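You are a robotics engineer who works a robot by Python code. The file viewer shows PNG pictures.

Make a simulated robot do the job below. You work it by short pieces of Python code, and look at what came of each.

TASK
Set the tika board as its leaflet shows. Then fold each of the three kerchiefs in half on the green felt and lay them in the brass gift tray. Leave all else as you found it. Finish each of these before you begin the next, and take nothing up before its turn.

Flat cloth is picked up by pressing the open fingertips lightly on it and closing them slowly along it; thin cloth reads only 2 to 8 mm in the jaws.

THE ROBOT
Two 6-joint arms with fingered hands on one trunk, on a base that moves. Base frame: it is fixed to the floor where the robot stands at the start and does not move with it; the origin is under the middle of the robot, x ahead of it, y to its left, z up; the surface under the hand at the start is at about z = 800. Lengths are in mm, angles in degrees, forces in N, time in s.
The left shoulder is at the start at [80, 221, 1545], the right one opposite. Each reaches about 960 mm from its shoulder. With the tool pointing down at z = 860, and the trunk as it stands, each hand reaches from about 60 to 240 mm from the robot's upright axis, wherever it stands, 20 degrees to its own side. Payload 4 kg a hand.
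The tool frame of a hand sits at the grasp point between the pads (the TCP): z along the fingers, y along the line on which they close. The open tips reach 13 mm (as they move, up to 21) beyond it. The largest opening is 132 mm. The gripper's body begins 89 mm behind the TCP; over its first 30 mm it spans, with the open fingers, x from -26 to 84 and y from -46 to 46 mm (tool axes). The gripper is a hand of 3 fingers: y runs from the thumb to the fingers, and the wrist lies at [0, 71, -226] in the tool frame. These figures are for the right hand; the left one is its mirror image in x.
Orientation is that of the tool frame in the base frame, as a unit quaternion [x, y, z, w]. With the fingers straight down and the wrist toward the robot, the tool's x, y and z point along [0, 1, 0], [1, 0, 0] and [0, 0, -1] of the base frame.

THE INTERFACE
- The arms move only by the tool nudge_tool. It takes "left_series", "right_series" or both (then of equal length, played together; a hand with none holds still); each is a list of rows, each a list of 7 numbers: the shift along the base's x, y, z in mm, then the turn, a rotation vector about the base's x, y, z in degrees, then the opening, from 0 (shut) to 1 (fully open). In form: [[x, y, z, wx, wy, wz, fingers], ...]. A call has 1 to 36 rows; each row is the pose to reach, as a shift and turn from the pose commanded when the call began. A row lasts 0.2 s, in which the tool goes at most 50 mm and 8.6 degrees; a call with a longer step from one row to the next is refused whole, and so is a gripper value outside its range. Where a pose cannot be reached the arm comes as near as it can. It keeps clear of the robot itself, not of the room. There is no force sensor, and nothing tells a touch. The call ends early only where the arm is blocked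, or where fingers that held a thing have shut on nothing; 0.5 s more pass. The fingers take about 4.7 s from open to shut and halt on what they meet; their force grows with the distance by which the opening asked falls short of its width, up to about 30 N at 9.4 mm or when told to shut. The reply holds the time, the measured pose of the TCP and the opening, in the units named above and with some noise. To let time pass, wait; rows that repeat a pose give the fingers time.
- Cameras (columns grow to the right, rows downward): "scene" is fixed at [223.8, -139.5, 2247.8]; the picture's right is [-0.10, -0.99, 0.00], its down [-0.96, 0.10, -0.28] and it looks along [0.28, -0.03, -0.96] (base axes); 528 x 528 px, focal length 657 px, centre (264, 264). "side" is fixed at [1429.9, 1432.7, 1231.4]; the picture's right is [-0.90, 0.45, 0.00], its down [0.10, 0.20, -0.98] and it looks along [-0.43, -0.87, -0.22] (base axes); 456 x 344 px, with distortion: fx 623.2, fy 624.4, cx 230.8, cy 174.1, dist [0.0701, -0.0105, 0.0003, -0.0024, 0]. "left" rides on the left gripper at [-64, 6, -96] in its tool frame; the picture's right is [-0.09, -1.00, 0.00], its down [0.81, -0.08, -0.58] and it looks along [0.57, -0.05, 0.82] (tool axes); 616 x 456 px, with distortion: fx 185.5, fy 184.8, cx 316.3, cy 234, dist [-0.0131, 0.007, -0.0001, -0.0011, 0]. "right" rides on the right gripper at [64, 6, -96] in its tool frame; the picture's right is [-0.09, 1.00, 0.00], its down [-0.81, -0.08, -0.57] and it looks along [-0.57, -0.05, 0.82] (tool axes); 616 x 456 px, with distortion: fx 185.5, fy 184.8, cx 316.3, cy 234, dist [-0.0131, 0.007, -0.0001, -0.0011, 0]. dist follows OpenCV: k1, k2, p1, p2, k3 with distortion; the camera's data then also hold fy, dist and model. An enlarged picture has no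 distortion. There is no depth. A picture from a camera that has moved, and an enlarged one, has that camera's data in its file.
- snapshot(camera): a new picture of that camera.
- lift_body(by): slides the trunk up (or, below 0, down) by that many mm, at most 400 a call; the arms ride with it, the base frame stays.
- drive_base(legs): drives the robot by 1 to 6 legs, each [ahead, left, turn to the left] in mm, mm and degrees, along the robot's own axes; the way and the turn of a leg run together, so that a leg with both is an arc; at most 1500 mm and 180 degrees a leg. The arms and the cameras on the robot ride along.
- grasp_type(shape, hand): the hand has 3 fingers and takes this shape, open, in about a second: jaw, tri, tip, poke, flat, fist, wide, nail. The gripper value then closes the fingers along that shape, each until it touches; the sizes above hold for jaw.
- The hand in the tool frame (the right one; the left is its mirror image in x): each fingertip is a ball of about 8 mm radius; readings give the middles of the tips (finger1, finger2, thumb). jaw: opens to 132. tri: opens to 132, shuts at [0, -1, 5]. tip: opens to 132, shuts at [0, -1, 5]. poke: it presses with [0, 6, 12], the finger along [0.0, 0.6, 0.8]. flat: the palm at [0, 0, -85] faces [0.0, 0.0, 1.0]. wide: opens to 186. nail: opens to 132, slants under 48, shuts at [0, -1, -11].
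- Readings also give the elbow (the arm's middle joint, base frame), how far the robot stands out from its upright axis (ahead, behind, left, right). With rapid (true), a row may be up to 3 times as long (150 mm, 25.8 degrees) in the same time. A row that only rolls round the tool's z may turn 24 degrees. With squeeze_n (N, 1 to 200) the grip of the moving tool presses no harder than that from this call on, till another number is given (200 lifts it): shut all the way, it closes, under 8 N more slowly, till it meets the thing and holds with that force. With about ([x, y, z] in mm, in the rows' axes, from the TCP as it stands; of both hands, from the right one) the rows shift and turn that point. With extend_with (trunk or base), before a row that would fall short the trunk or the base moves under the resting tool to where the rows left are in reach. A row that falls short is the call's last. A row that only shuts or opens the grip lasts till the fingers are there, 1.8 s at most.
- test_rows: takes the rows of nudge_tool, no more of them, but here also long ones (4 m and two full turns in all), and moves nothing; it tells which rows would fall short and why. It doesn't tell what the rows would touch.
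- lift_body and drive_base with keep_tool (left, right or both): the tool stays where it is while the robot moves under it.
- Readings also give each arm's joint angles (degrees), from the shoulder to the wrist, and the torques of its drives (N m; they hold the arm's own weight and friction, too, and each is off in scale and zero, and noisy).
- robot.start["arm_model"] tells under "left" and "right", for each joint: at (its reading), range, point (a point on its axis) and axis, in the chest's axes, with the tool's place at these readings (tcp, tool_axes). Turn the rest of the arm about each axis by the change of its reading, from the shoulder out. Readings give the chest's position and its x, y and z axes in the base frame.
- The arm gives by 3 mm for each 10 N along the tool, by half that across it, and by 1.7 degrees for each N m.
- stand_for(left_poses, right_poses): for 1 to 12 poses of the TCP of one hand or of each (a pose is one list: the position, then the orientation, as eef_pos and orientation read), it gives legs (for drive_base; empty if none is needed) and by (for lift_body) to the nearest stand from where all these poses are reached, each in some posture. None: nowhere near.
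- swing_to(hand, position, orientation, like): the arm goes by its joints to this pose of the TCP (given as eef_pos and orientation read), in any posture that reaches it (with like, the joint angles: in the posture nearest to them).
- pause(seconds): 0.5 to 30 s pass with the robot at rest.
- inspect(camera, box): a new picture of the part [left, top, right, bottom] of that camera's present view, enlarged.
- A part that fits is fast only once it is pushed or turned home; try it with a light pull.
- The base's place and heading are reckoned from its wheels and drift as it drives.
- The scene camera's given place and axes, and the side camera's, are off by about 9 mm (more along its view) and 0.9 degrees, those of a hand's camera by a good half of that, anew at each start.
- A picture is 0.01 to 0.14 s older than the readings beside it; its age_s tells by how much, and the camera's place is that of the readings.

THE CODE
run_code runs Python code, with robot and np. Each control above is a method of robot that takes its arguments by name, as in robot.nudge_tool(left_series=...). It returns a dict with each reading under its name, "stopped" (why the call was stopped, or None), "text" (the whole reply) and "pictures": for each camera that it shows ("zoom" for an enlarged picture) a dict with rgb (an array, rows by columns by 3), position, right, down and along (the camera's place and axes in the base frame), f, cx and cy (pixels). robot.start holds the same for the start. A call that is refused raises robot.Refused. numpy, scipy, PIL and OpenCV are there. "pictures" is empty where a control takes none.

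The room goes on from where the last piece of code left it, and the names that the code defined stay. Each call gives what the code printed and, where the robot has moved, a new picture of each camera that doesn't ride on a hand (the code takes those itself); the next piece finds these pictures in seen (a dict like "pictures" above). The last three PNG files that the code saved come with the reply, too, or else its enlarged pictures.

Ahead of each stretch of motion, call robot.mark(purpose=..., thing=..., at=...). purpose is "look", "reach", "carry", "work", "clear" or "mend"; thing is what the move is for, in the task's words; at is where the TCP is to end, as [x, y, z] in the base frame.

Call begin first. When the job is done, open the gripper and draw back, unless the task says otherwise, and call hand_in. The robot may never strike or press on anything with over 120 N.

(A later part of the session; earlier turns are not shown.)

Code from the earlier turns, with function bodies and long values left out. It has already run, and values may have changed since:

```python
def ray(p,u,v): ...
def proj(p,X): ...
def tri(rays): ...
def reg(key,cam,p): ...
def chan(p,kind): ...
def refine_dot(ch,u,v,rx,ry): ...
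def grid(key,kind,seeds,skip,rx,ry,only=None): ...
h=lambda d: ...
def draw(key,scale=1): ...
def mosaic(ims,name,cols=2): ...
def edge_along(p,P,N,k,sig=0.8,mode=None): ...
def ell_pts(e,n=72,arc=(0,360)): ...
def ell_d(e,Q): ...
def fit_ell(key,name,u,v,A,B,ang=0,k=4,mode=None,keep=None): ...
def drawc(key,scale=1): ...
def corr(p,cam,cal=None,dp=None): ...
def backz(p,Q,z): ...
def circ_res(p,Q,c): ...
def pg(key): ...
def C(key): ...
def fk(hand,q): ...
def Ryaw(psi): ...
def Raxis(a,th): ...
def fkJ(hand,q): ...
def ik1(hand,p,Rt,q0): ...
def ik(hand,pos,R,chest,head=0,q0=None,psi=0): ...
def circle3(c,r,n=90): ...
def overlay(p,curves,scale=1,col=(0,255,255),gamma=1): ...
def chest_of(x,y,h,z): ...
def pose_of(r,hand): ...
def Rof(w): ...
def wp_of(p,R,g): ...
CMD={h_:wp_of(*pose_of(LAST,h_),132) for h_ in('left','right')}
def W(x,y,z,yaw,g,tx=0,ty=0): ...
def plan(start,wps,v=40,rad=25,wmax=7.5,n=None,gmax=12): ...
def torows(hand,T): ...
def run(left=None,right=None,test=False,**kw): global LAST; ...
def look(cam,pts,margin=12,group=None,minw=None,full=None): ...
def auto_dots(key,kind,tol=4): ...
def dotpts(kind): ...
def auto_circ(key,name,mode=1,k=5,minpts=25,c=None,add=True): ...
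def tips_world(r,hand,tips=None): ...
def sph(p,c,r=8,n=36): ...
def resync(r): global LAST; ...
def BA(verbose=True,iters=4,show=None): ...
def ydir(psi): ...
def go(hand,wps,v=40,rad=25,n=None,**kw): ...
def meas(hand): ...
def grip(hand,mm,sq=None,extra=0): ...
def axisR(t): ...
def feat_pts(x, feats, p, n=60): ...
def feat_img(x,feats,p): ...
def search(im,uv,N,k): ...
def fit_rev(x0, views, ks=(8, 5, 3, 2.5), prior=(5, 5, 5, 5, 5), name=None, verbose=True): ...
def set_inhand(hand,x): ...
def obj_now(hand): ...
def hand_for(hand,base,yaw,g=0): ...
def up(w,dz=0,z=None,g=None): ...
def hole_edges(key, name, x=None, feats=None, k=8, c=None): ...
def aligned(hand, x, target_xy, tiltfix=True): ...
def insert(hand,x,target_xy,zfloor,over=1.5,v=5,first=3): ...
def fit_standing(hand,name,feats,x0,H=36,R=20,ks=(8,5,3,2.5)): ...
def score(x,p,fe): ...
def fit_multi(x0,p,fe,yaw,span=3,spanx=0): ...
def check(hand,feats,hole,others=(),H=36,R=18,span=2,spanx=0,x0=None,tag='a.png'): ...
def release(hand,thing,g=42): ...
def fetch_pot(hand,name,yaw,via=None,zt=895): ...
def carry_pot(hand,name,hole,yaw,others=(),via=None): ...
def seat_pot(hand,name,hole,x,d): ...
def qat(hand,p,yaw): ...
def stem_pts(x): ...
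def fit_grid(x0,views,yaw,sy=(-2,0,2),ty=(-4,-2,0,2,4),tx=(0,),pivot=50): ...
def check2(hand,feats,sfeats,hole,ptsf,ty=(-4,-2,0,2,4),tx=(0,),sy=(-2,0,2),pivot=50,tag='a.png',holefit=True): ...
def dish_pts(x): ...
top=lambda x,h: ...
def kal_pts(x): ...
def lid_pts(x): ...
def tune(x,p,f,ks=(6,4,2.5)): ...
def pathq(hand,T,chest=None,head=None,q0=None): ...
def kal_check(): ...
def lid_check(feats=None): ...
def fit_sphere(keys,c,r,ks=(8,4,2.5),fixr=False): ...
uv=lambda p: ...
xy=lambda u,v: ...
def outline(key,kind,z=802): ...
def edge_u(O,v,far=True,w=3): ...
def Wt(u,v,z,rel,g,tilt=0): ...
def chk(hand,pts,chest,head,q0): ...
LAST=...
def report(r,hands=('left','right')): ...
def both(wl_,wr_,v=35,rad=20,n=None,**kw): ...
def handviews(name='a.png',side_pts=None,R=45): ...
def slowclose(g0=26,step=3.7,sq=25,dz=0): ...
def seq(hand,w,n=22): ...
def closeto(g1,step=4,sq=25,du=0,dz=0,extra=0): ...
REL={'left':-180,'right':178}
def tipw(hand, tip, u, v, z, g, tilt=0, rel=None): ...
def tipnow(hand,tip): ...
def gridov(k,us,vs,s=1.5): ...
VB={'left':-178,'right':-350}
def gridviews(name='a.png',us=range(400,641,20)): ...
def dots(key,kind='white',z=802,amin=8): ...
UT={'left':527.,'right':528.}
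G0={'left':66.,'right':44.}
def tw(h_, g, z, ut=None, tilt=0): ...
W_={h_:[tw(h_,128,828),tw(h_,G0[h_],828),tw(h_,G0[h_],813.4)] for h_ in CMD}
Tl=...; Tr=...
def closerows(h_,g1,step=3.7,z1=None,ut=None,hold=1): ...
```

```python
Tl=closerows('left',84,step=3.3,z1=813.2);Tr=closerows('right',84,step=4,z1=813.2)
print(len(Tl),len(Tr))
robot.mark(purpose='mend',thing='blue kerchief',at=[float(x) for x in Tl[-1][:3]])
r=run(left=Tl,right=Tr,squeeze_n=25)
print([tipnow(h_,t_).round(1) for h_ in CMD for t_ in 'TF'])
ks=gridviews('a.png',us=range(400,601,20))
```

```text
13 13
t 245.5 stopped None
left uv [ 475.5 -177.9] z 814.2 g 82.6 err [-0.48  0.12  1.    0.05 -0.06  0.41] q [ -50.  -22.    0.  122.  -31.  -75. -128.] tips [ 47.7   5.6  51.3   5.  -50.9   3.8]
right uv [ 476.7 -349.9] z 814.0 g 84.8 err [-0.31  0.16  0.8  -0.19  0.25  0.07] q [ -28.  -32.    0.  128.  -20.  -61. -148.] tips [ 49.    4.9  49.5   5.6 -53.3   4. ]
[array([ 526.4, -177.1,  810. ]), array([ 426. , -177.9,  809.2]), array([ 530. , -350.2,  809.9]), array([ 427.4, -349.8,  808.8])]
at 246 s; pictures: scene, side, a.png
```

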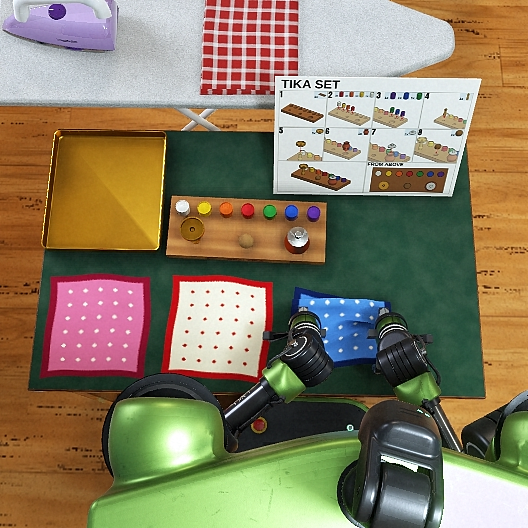

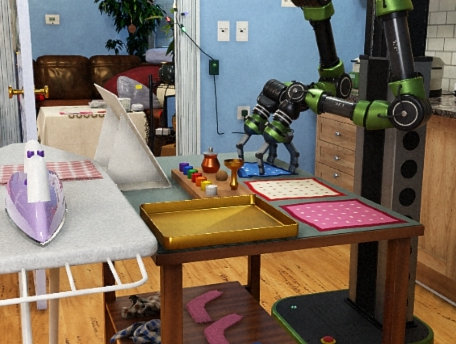

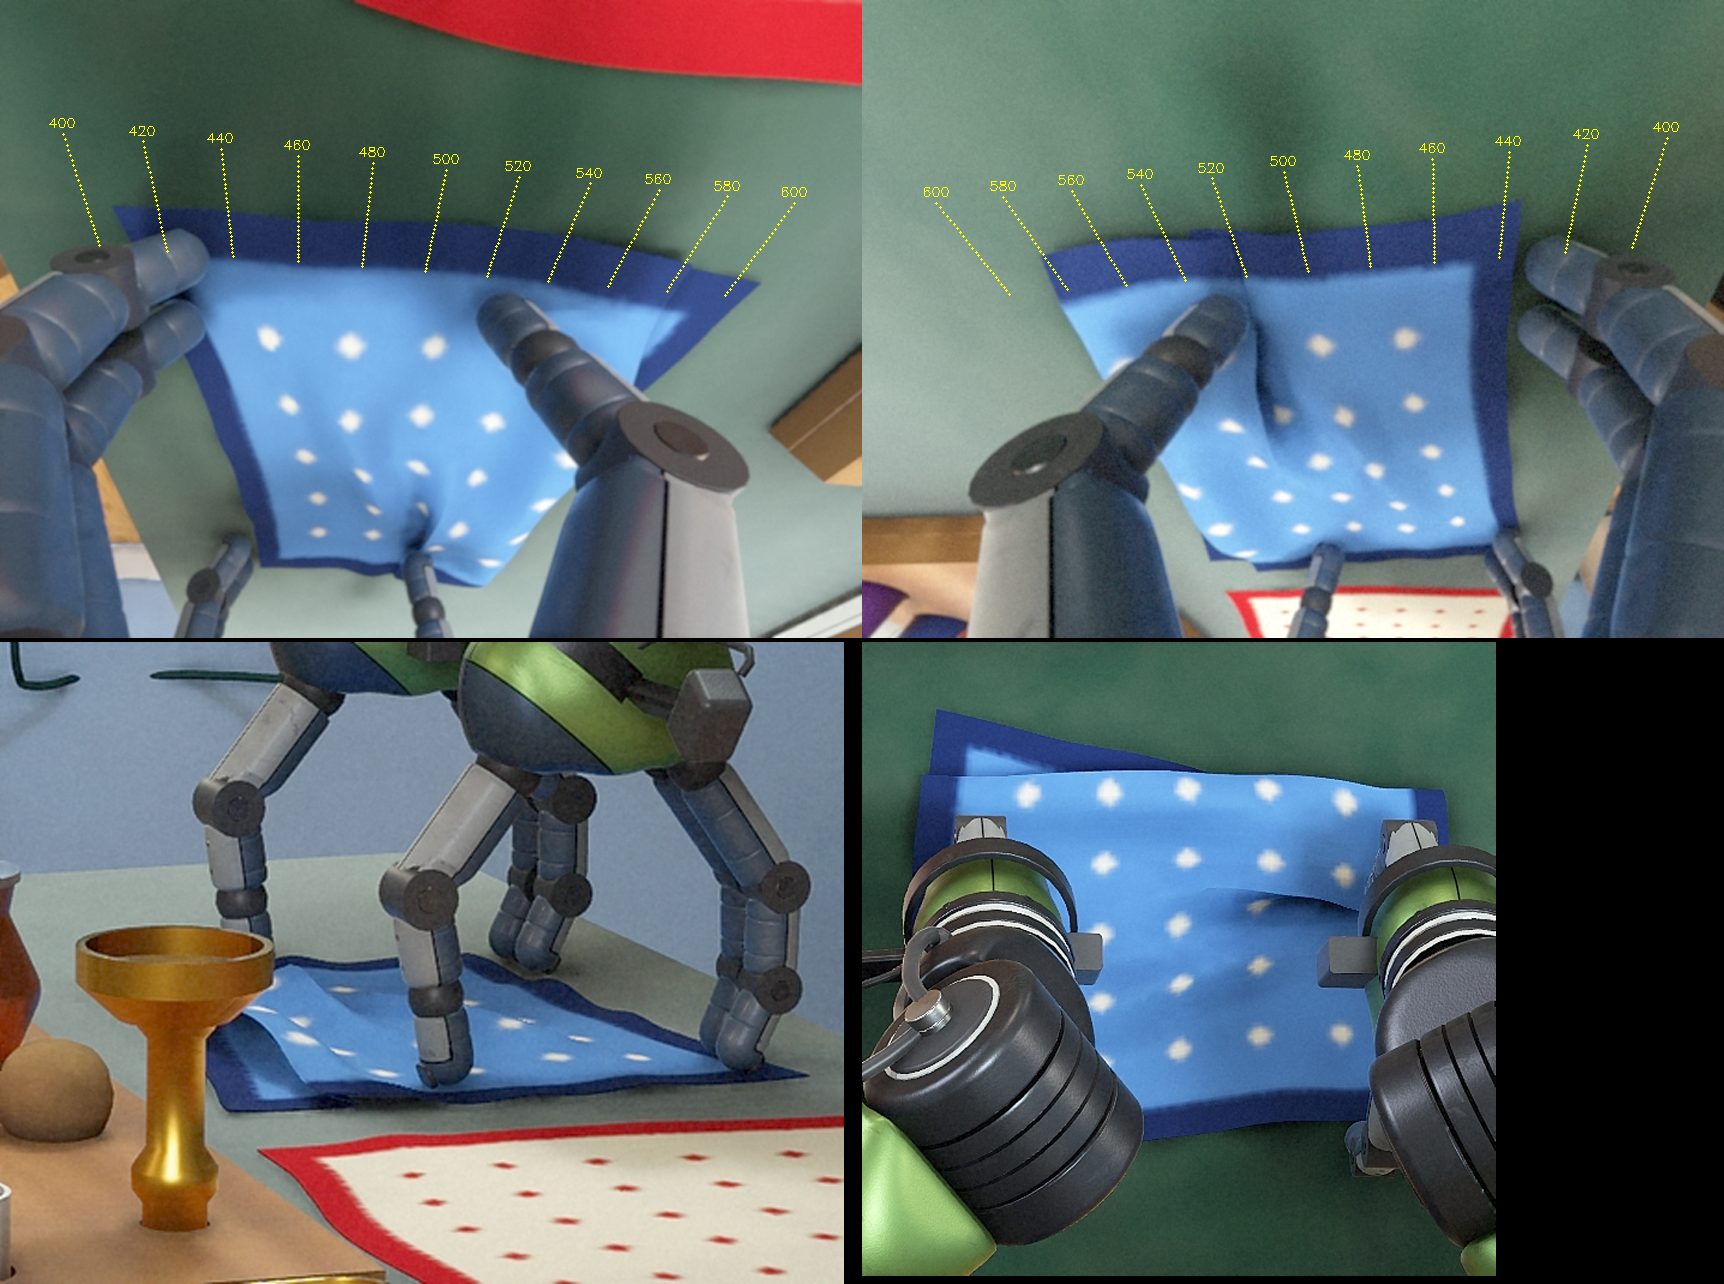

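```python
print(LAST['time_s'], {h_:CMD[h_].round(1) for h_ in CMD})
UC={'left':516.,'right':532.};GP={'left':50.,'right':34.}
W_={h_:[up(CMD[h_],z=829),Wt(UC[h_],VB[h_],829,REL[h_],GP[h_],-1)] for h_ in CMD}
Tl,Tr=[np.vstack([plan(CMD[h_],W_[h_],v=10,rad=8,gmax=6,n=14)]) for h_ in('left','right')]
robot.mark(purpose='reach',thing='blue kerchief',at=[float(x) for x in up(Tl[-1],z=813)[:3]])
r=run(left=Tl,right=Tr)
print([tipnow(h_,t_).round(1) for h_ in CMD for t_ in 'TF'])
ks=gridviews('a.png',us=range(420,601,20))
```

```text
245.5 {'left': array([ 452. , -232.3,  813.2, -186.7,    0. ,    0. ,   84. ]), 'right': array([ 432.9, -403.3,  813.2,  173.3,    0. ,    0. ,   84. ])}
t 249.1 stopped None
left uv [ 515.4 -178. ] z 829.0 g 50.7 err [-0.61  0.09  0.    0.05 -0.04  0.3 ] q [ -43.  -17.    0.  121.  -26.  -76. -136.] tips [ 32.4   5.5  32.9   4.6 -33.6   3.7]
right uv [ 530.8 -350.3] z 828.9 g 34.3 err [-1.23 -0.12 -0.1  -0.19  0.37  0.36] q [ -22.  -23.    0.  125.  -14.  -66. -157.] tips [ 25.4   5.3  25.3   5.2 -26.    4.4]
[array([ 548.9, -177.1,  824.5]), array([ 482.6, -178.1,  824.7]), array([ 556.7, -350.5,  823.9]), array([ 505.3, -350.8,  824.3])]
at 249 s; pictures: scene, side, a.png
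```

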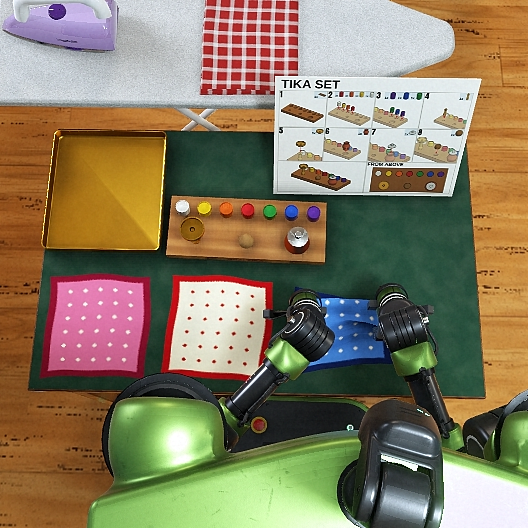

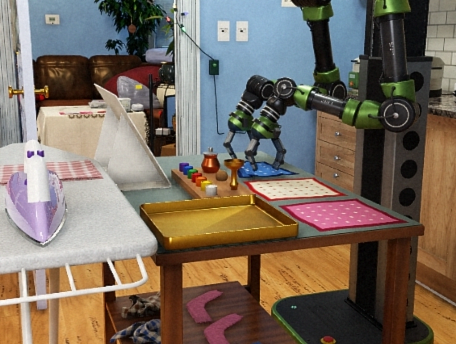

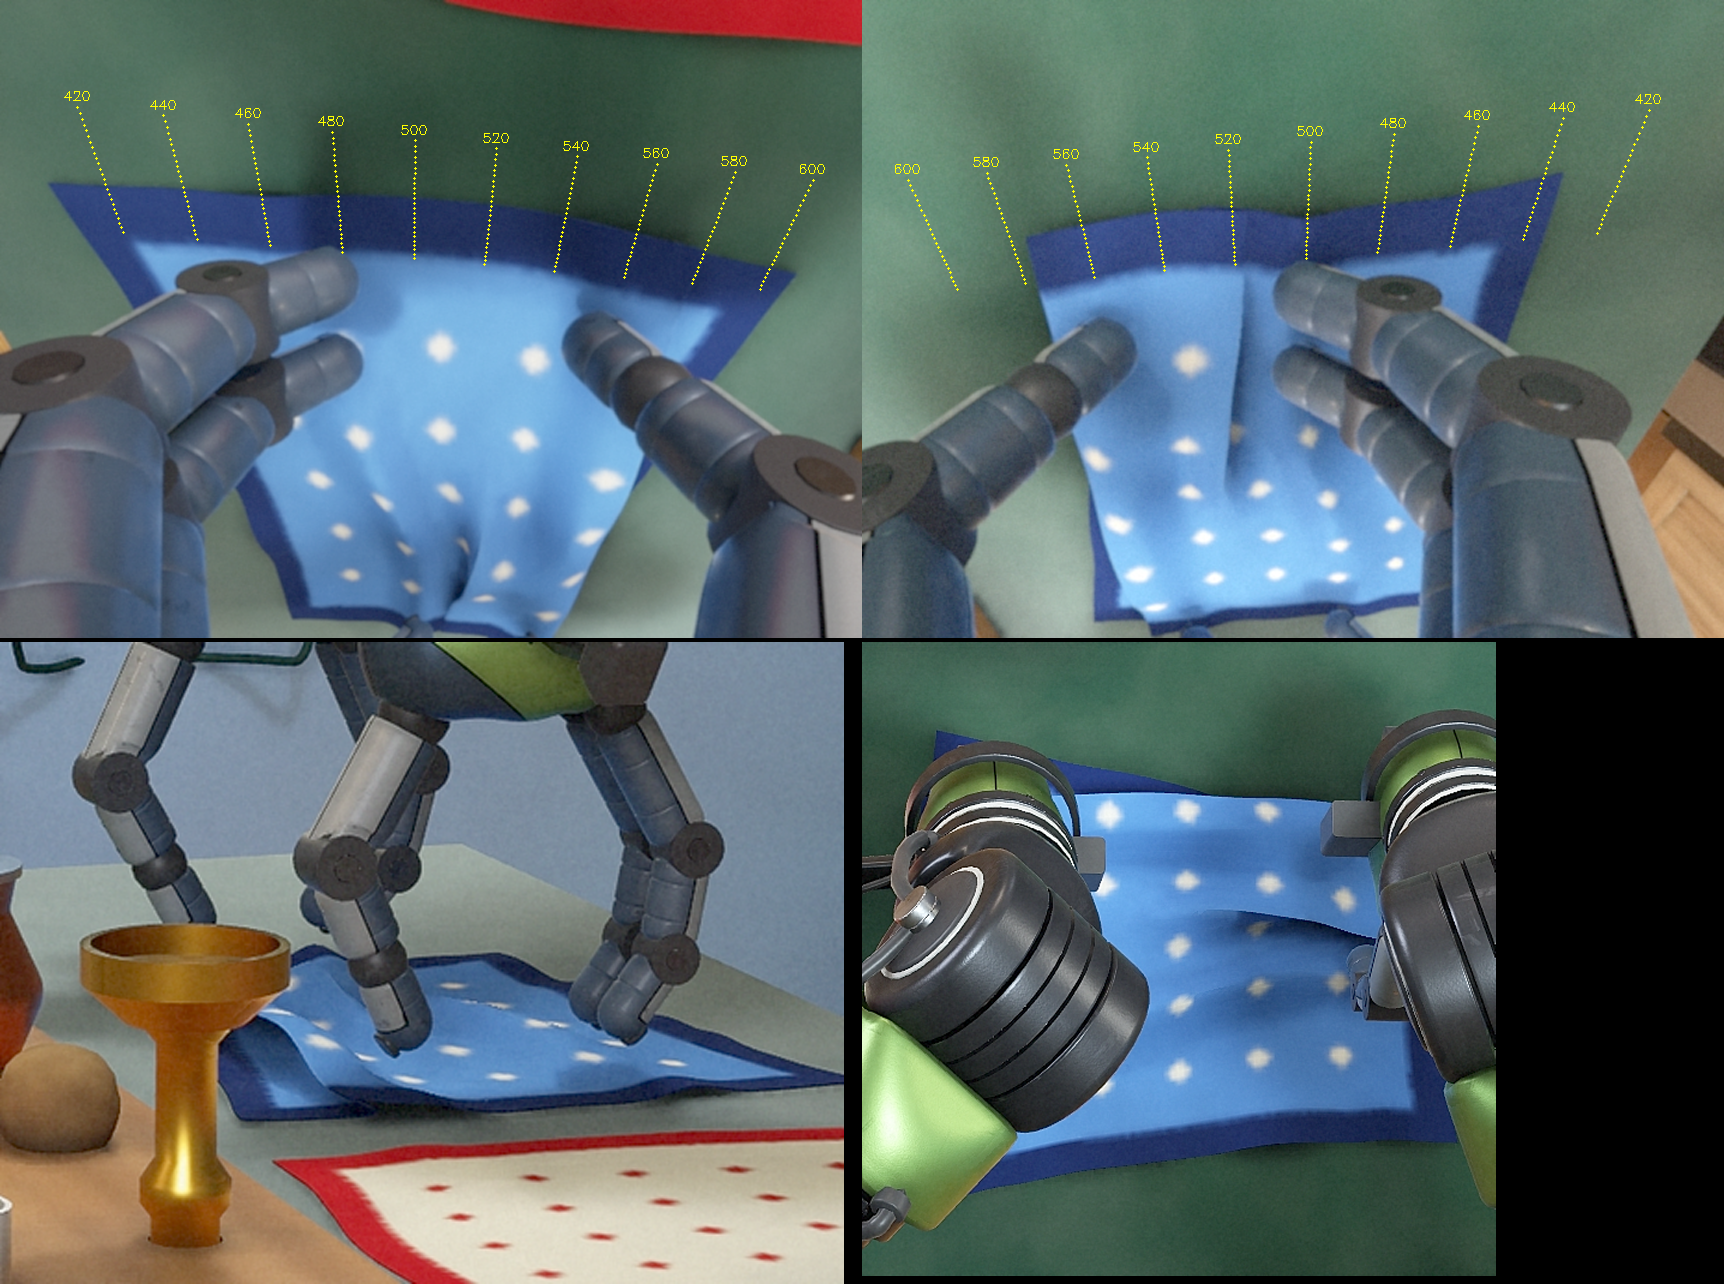

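```python
UC={'left':520.5,'right':534.5};TI={'left':-1.,'right':-0.3};ZP=813.0
def cw(h_,g,z=None): return Wt(UC[h_],VB[h_],ZP if z is None else z,REL[h_],g,TI[h_])
T={}
for h_,g1 in(('left',26),('right',22)):
    d=plan(CMD[h_],[cw(h_,GP[h_],822),cw(h_,GP[h_])],n=5,rad=4);n=int((GP[h_]-g1)/3.4)
    T[h_]=np.vstack([d,d[-1:]]+[d[-1:]]*(7-n)+[[cw(h_,g) for g in np.linspace(GP[h_],g1,n+1)[1:]]])
r=run(**T,squeeze_n=25)
print([tipnow(h_,t_).round(1) for h_ in CMD for t_ in 'TF'])
ks=gridviews('a.png',us=range(420,601,20))
```

```text
t 254.3 stopped None
left uv [ 519.3 -177.8] z 813.9 g 20.6 err [-1.18  0.31  0.9   0.05 -0.13  0.22] q [ -42.  -17.    0.  118.  -26.  -73. -136.] tips [ 17.    3.4  17.4   3.8 -15.6   2.9]
right uv [ 533.2 -350.1] z 815.3 g 21.6 err [-1.31  0.07  2.3  -0.19  0.32  0.17] q [ -22.  -23.    0.  123.  -15.  -63. -156.] tips [ 17.7   5.5  19.    5.2 -19.2   3.7]
[array([ 534.8, -178.2,  810.7]), array([ 502. , -177.8,  810.7]), array([ 552.4, -350.1,  811.4]), array([ 514.8, -349.7,  810.1])]
at 254 s; pictures: scene, side, a.png
```

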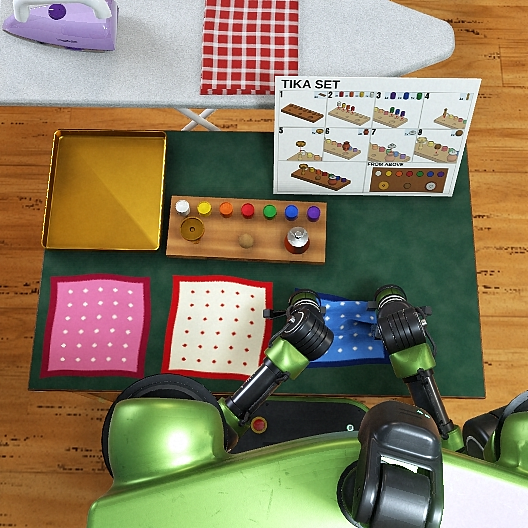

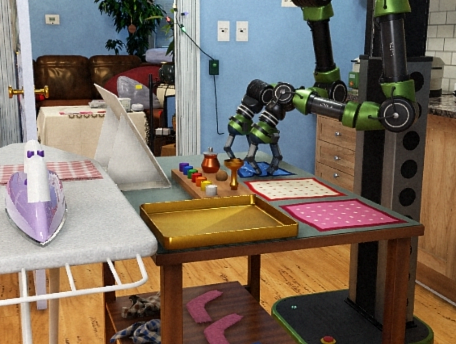

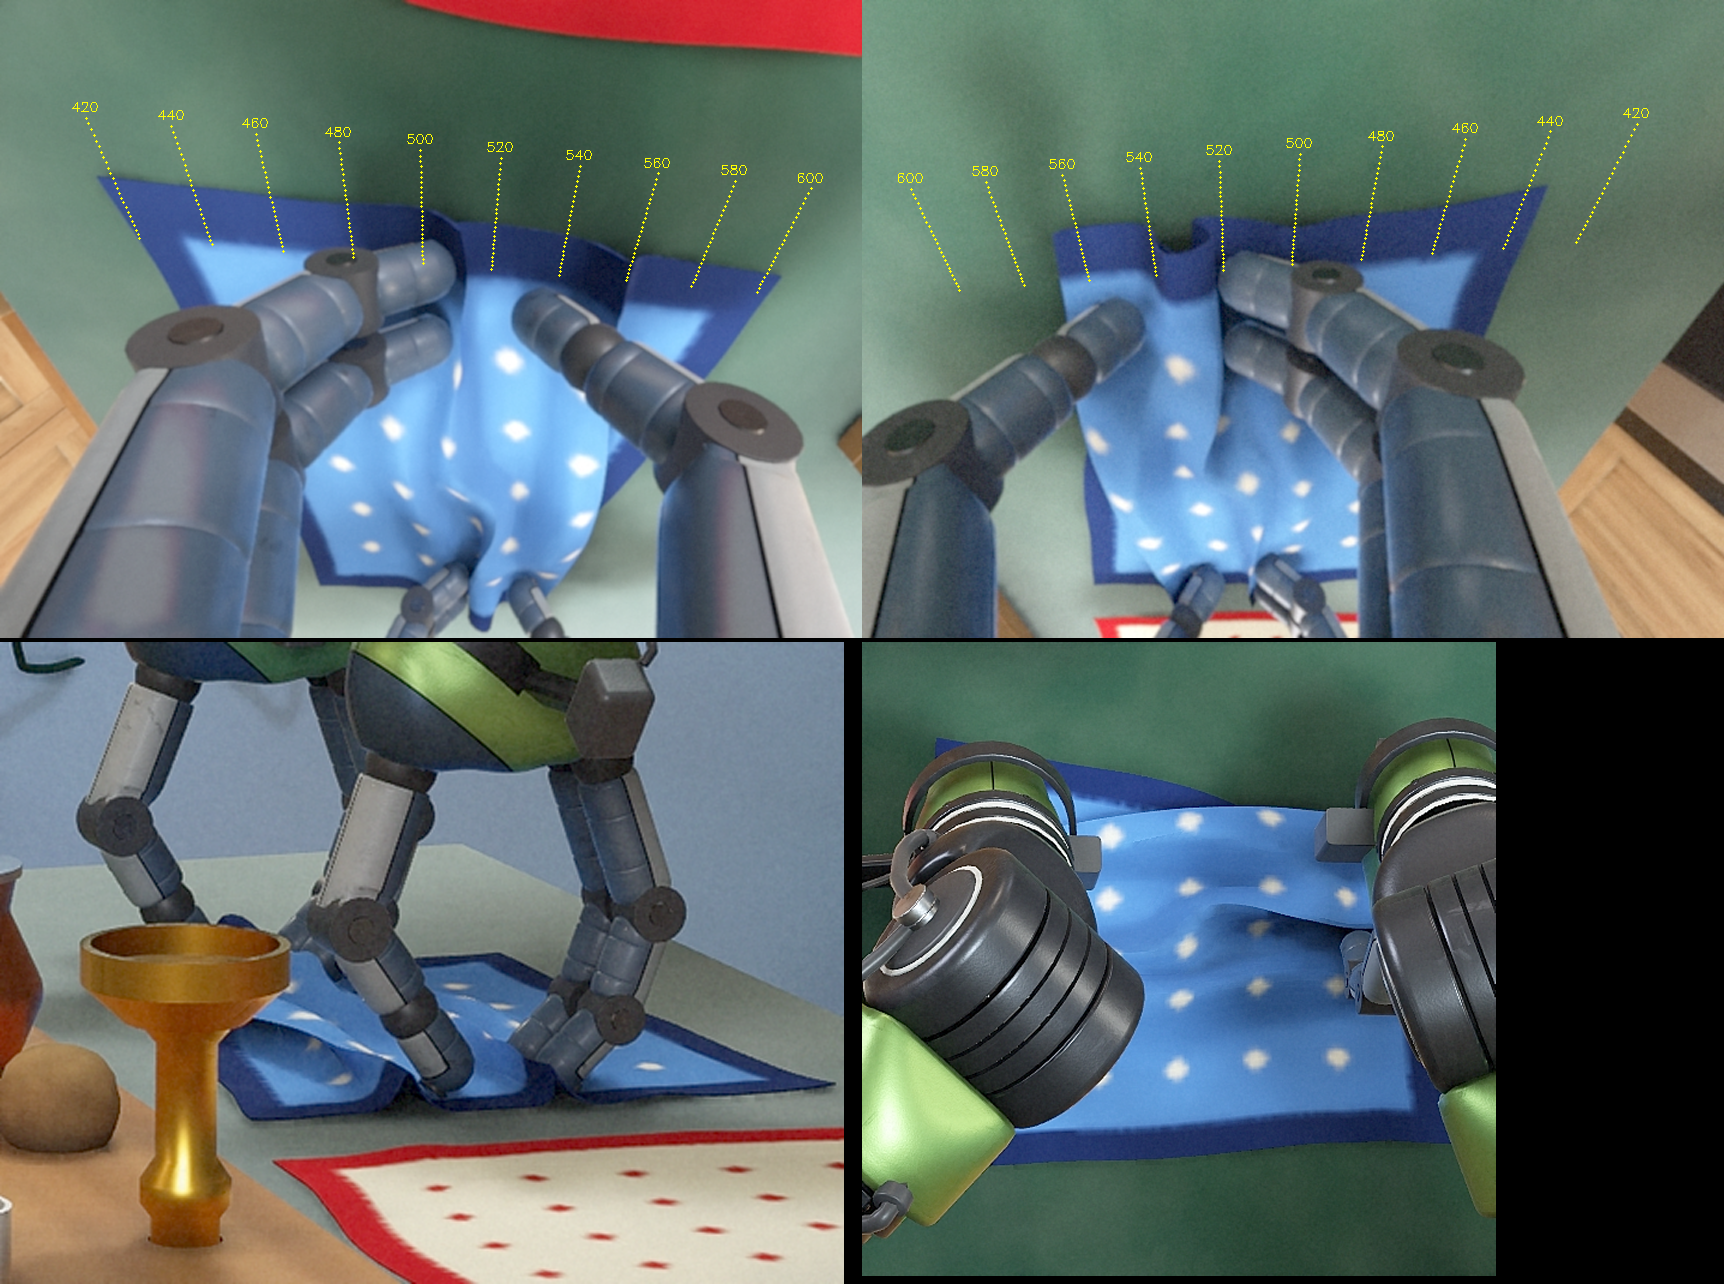

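```python
T={}
for h_ in CMD:
    gs=[18,14.5,11,7.5,3.8,0,0]
    T[h_]=np.array([cw(h_,g,ZP+min(1.2,.3*(i+1))) for i,g in enumerate(gs)])
r=run(**T,squeeze_n=25)
print([tipnow(h_,t_).round(1) for h_ in CMD for t_ in 'TF'])
handviews('a.png')
```

```text
t 257.3 stopped None
left uv [ 519.9 -178.2] z 814.4 g 5.3 err [-0.58 -0.09  0.2   0.05 -0.04  0.3 ] q [ -42.  -16.    0.  118.  -26.  -73. -136.] tips [ 3.4  2.8  3.7  1.6 -1.2 -0.5]
right uv [ 534. -350.] z 814.5 g 7.5 err [-0.51  0.07  0.3  -0.11  0.4   0.24] q [ -22.  -23.    0.  123.  -15.  -63. -156.] tips [ 5.7  3.   4.7  3.1 -6.  -0.2]
[array([ 521.1, -177.5,  814.9]), array([ 516.3, -178.1,  812.3]), array([ 540. , -349.8,  814.6]), array([ 528.7, -349.9,  811.5])]
at 257 s; pictures: scene, side, a.png
```

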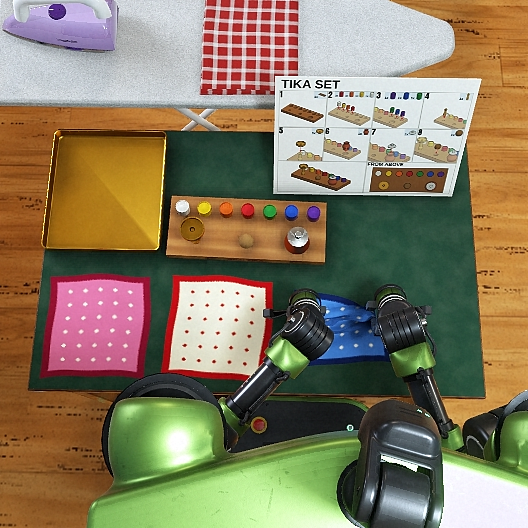

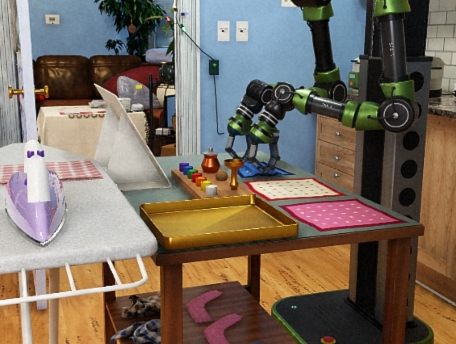

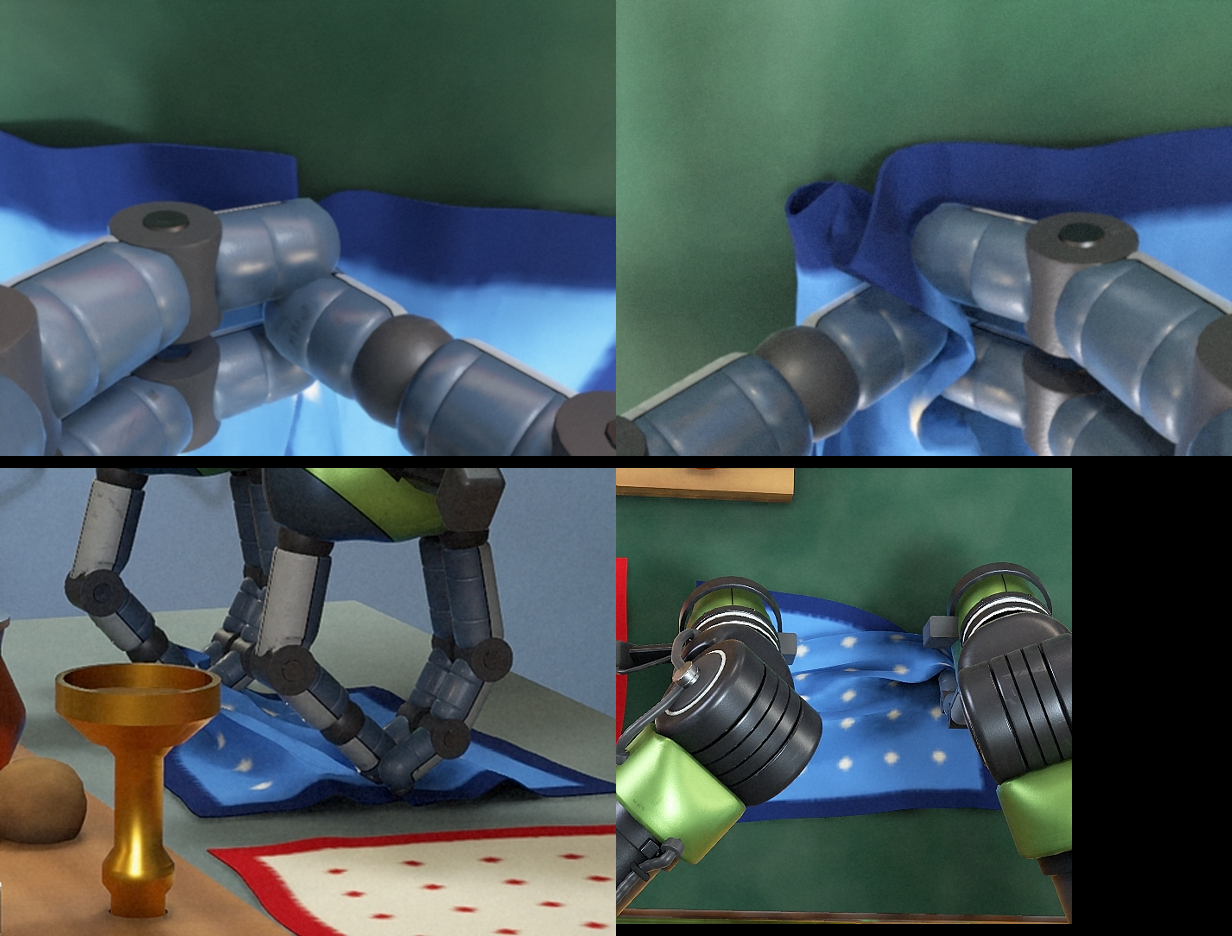

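```python
m=meas('left')
k1=look('side',np.array([m[:3]+d for d in([40,0,25],[-40,0,-14])]),1,minw=50)
k2=look('right',np.array([m[:3]+d for d in([45,0,25],[-45,0,-14],[0,30,-14])]),1,minw=60)
k3=look('left',circle3(m[:3]-[0,0,8],30),2)
m2=meas('right');k4=look('left',np.array([m2[:3]+d for d in([45,0,25],[-45,0,-14],[0,-30,-14])]),1,minw=60)
mosaic([overlay(C(k1),[],1.85,gamma=.6),overlay(C(k2),[],1.37,gamma=.7),overlay(C(k3),[],1.37,gamma=.7),overlay(C(k4),[],1.37,gamma=.7)],'a.png')
print(LAST['text'])
```

```text
time_s: 257.3
left_eef_pos: [495.6, -237.6, 814.4]
left_orientation: [-0.665, 0.747, 0.008, -0.008]
left_gripper_width: 5.3
left_shape: jaw
left_fingertips: [[-11.6, 3.4, 2.8], [11.4, 3.7, 1.6], [-0.7, -1.2, -0.5]]
left_joint angles: [-42.4, -16.5, 0.0, 118.1, -26.4, -73.0, -135.7]
left_joint torques: [0.83, 3.38, -1.63, 7.42, -0.39, 0.49, 0.31]
left_elbow: [208.0, 32.0, 1010.0]
right_eef_pos: [489.5, -409.9, 814.5]
right_orientation: [-0.664, 0.748, 0.006, -0.001]
right_gripper_width: 7.5
right_shape: jaw
right_fingertips: [[11.9, 5.7, 3.0], [-12.1, 4.7, 3.1], [-0.2, -6.0, -0.2]]
right_joint angles: [-21.5, -23.2, 0.0, 123.0, -14.6, -63.0, -156.5]
right_joint torques: [0.76, 1.24, 0.32, 8.43, -0.66, 0.35, 0.03]
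right_elbow: [88.0, -487.0, 1021.0]
left joints allow a turn about the tool's z of: [20.0, -60.0]
right joints allow a turn about the tool's z of: [80.0, -10.0]
trunk travel left (down, up): [-633.0, 207.0]
robot x, y, heading: [144.1, -230.3, -7.3]
stands out: [420.0, 290.0, 340.0, 330.0]
chest position: [146.8, -230.5, 1380.1]
chest axes: [[0.9919, -0.1269, -0.0006], [0.1269, 0.9919, 0.0001], [0.0006, -0.0001, 1.0]]
at 257 s; pictures: a.png
```

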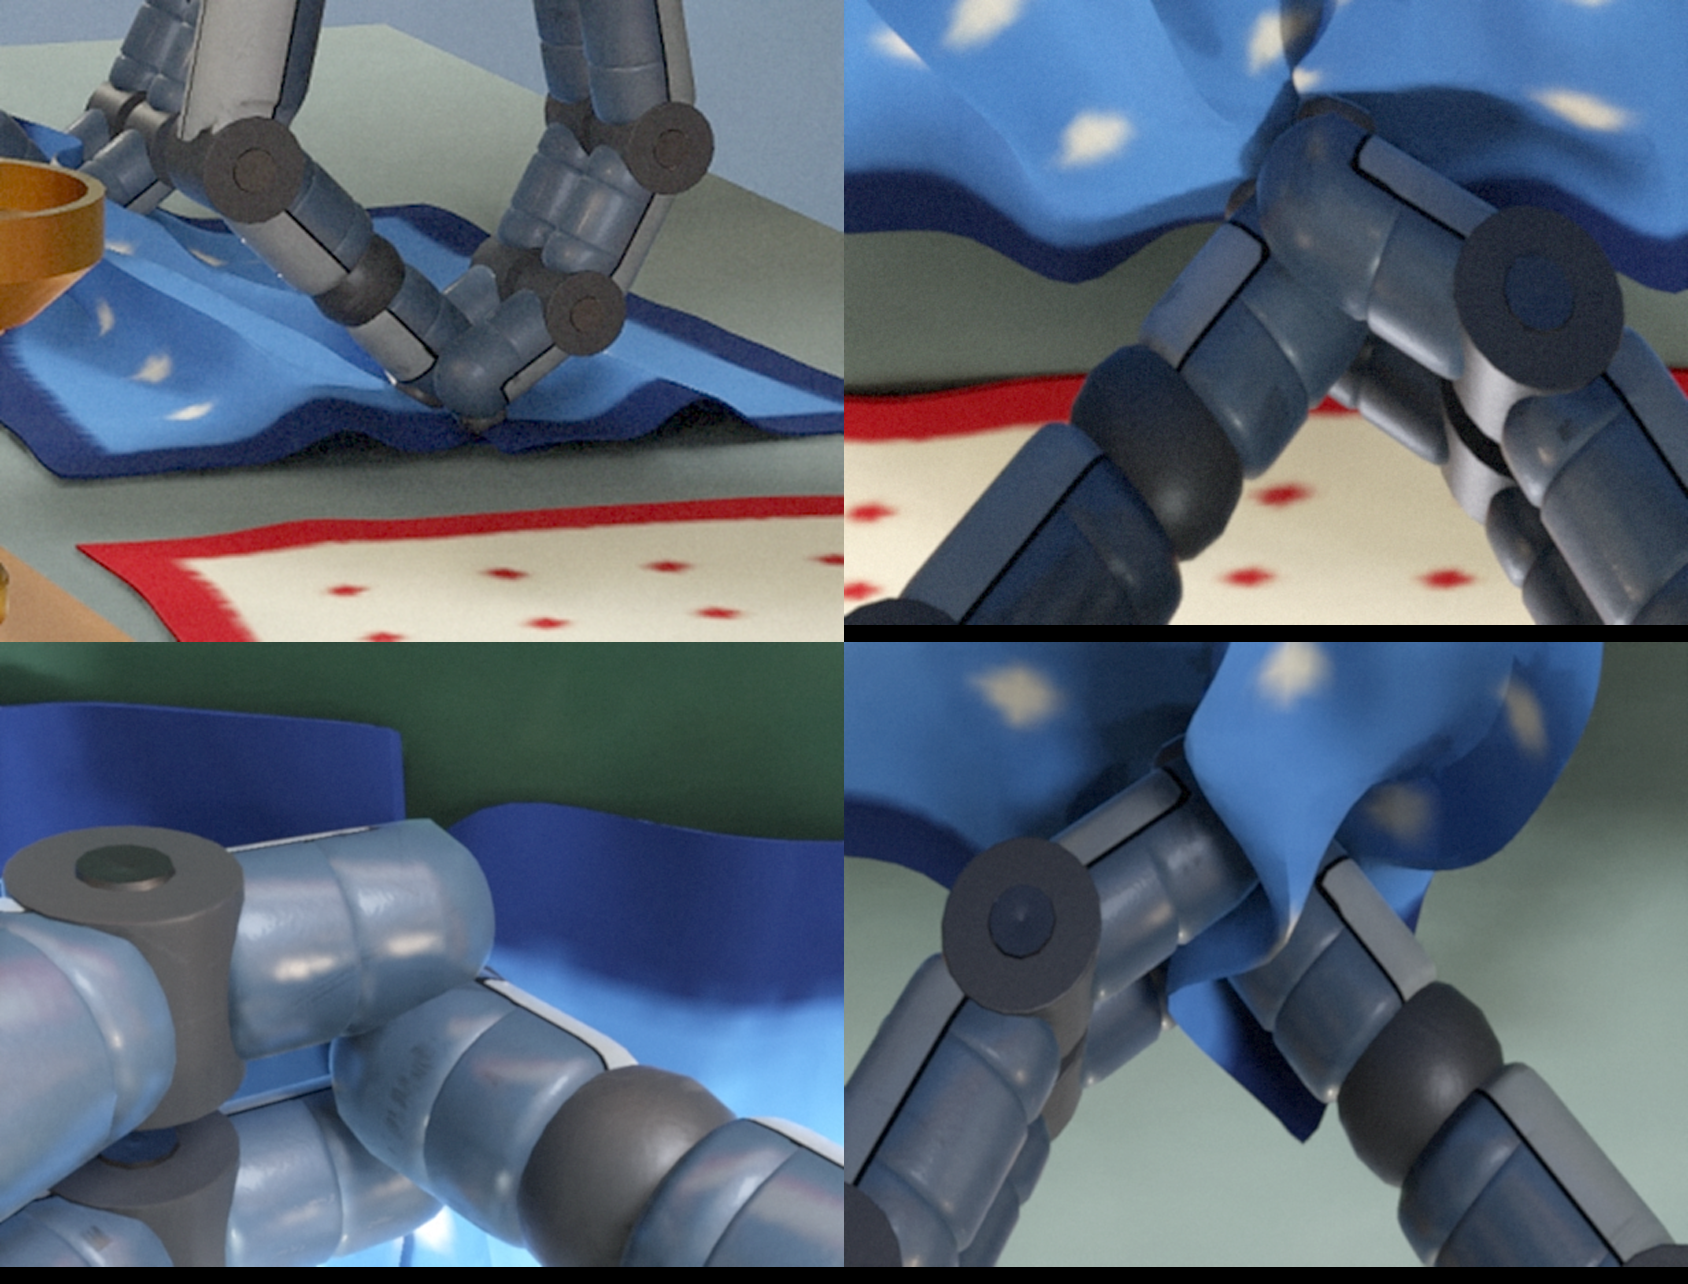

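```python
robot.mark(purpose='mend',thing='blue kerchief',at=[float(x) for x in cw('left',44,830)[:3]])
T=plan(CMD['left'],[cw('left',14,830),cw('left',46,830)],v=10,rad=5,gmax=6,n=10)
r=run(left=T,squeeze_n=25)
ks=gridviews('a.png',us=range(420,601,20))
```

```text
t 260.1 stopped None
left uv [ 520.8 -178.5] z 830.1 g 45.9 err [ 0.22 -0.49  0.1   0.05 -0.13  0.22] q [ -42.  -16.    0.  120.  -26.  -75. -137.] tips [ 31.1   5.1  30.1   5.4 -32.    4.5]
at 260 s; pictures: scene, side, a.png
```

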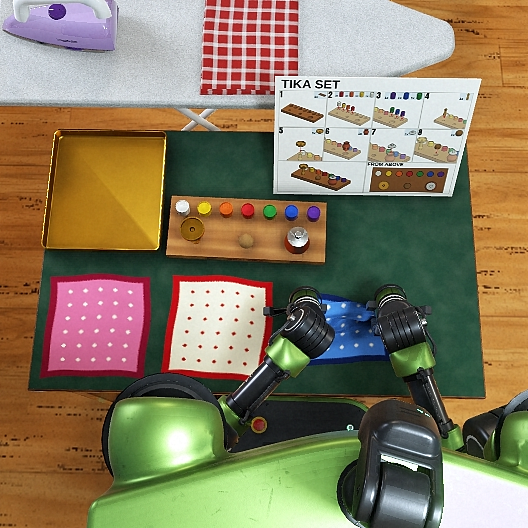

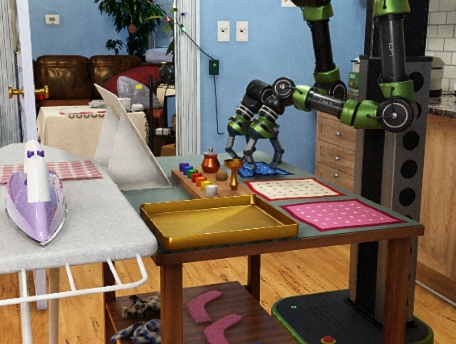

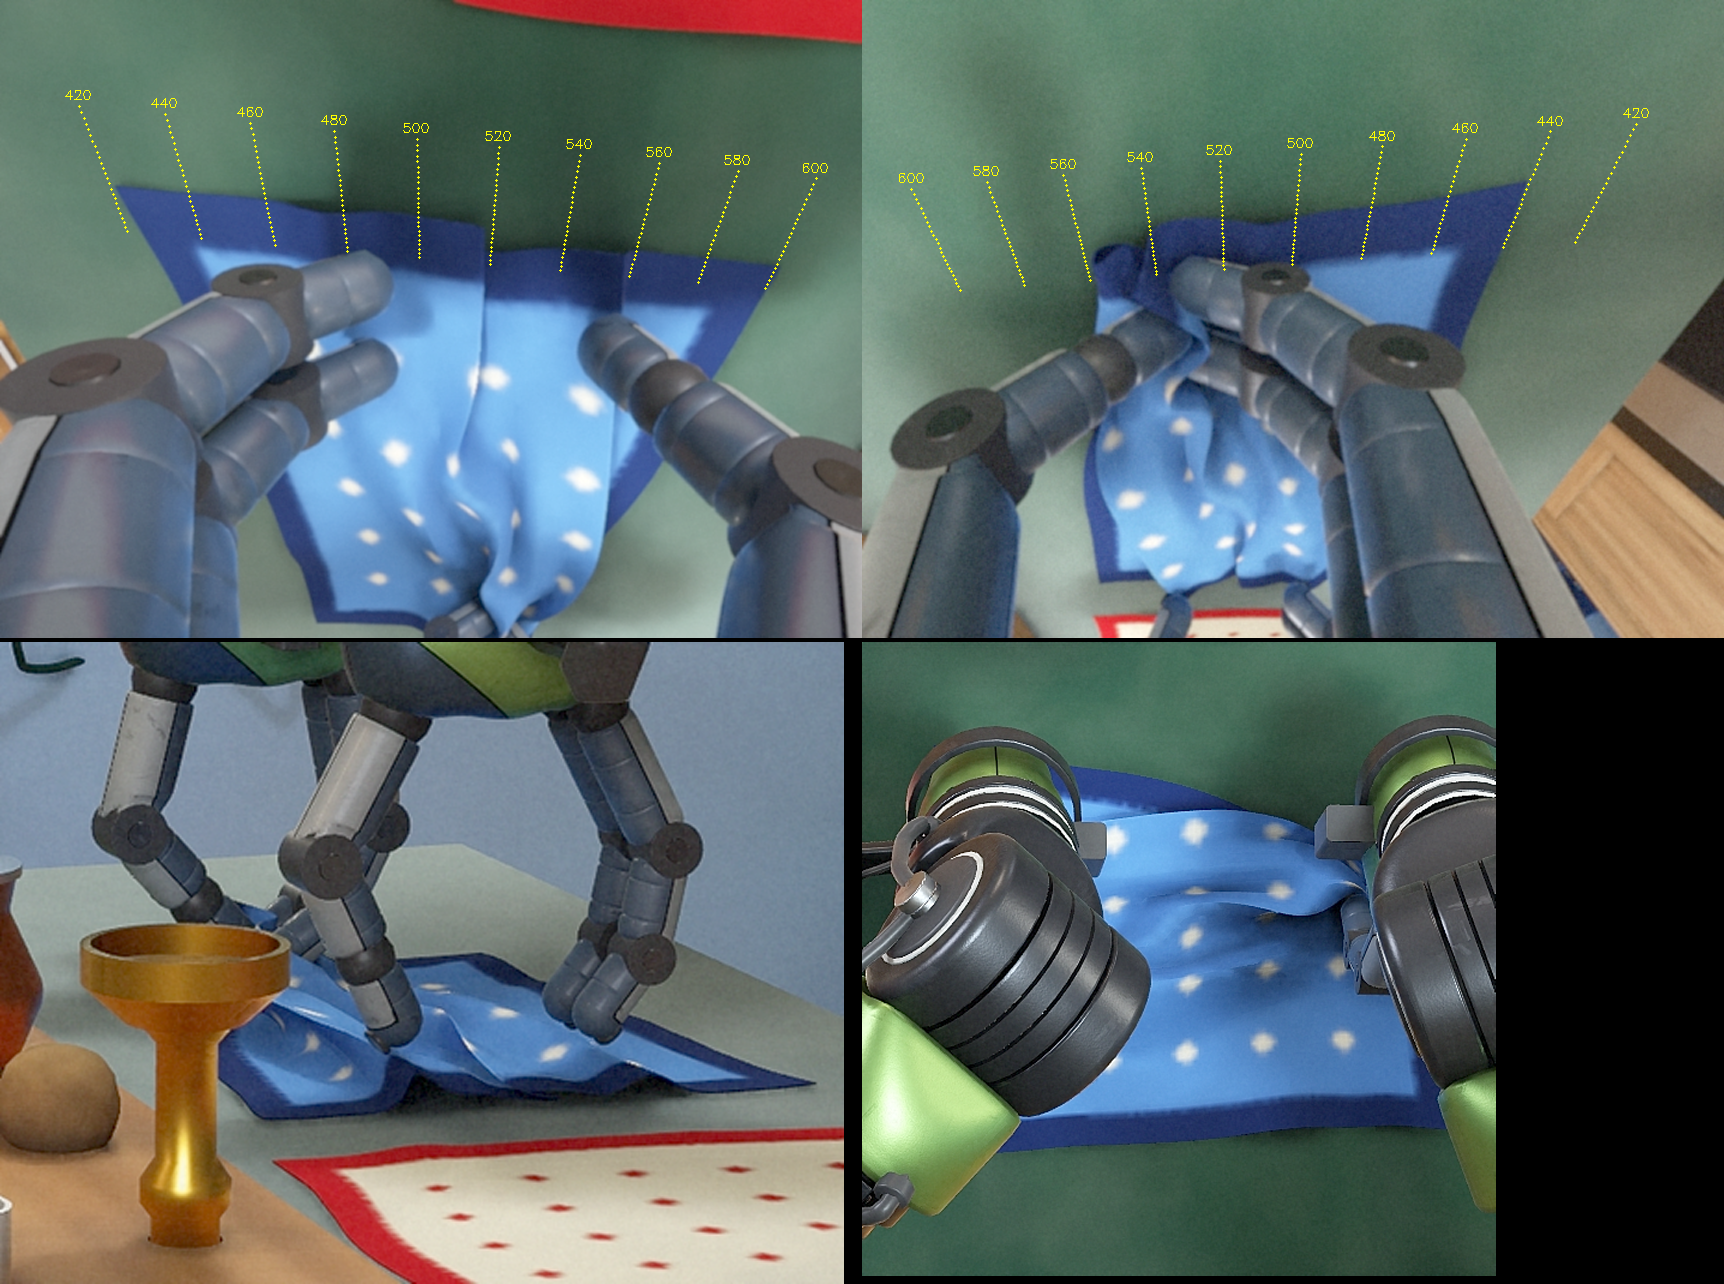

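```python
UC['left']=516.;ZP=813.4
d=plan(CMD['left'],[cw('left',38,822),cw('left',38)],n=6,rad=4)
T=np.vstack([d,d[-1:],[cw('left',g) for g in np.linspace(38,17,7)[1:]]])
robot.mark(purpose='reach',thing='blue kerchief',at=[float(x) for x in T[-1][:3]])
r=run(left=T,squeeze_n=25)
handviews('a.png')
```

```text
t 263.8 stopped None
left uv [ 516. -178.] z 813.2 g 12.2 err [-0.01 -0.01 -0.2   0.05 -0.04  0.3 ] q [ -43.  -17.    0.  118.  -27.  -73. -135.] tips [ 10.9   2.5  10.9   4.4 -10.6   1.8]
at 264 s; pictures: scene, side, a.png
```

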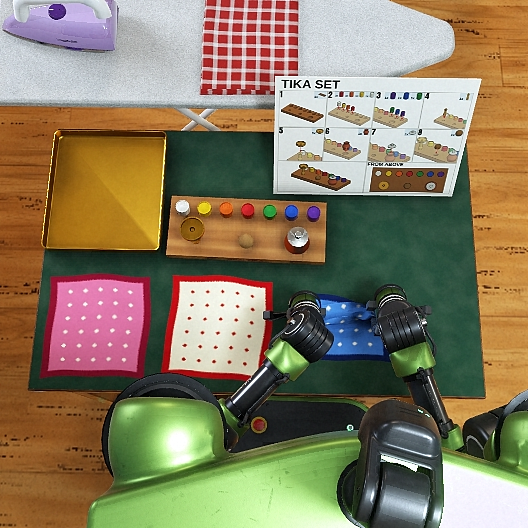

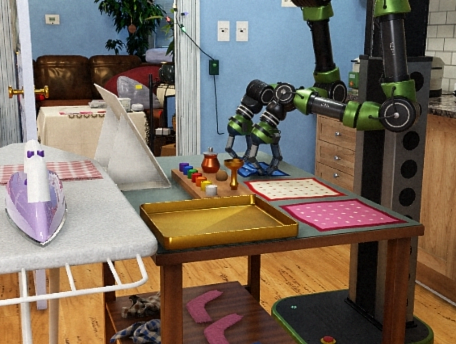

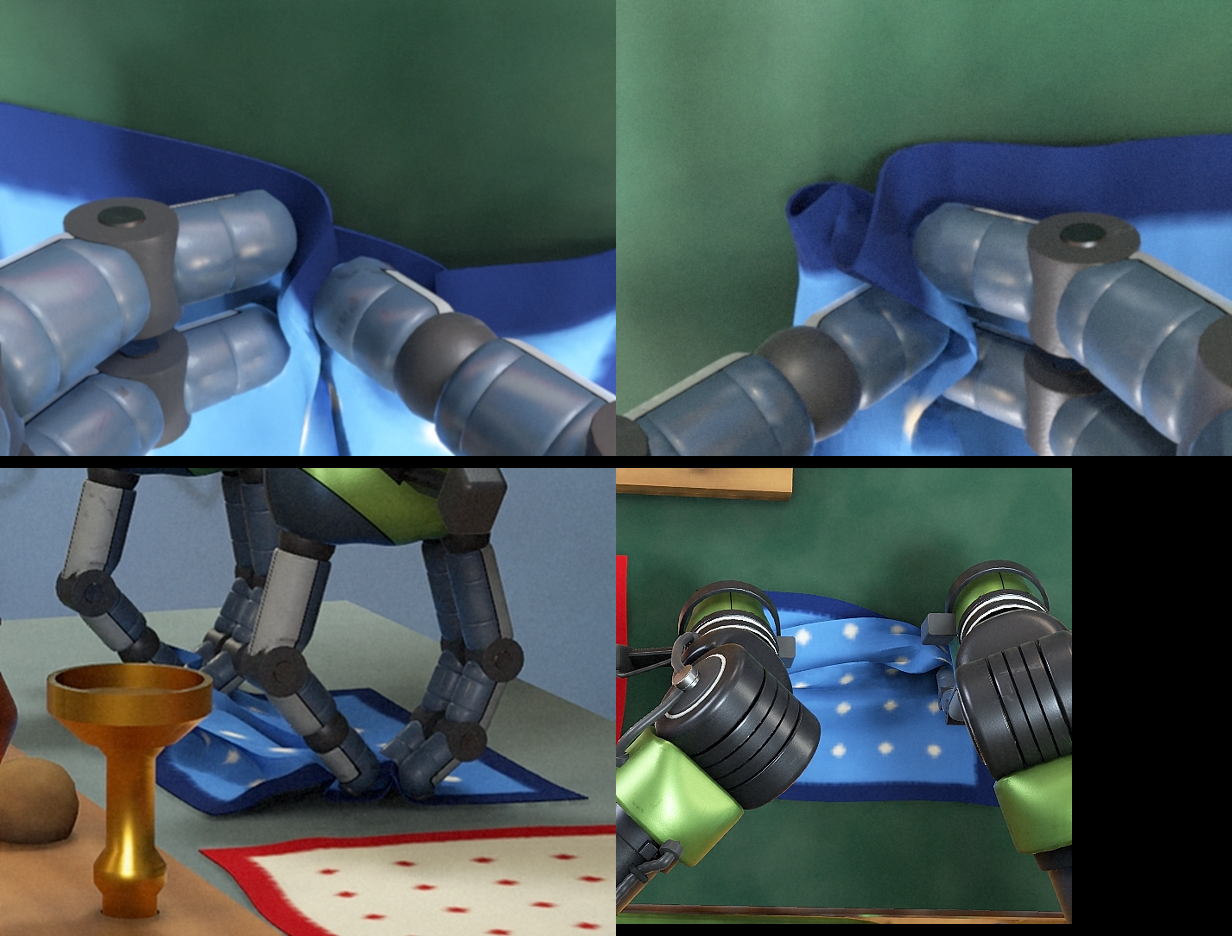

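```python
def pinchviews(h_,name='a.png'):
    o='right' if h_=='left' else 'left';m=meas(h_);s=1 if h_=='left' else -1
    k1=look('side',np.array([m[:3]+d for d in([40,0,25],[-40,0,-14])]),1,minw=50)
    k2=look(o,np.array([m[:3]+d for d in([45,0,25],[-45,0,-14],[0,30*s,-14])]),1,minw=60)
    k3=look(h_,circle3(m[:3]-[0,0,8],35),2)
    mosaic([overlay(C(k1),[],1.85,gamma=.5),overlay(C(k2),[],1.37,gamma=.6)[::-1],overlay(C(k3),[],1.37,gamma=.6)],name)
pinchviews('left')
```

```text
at 264 s; pictures: a.png
```

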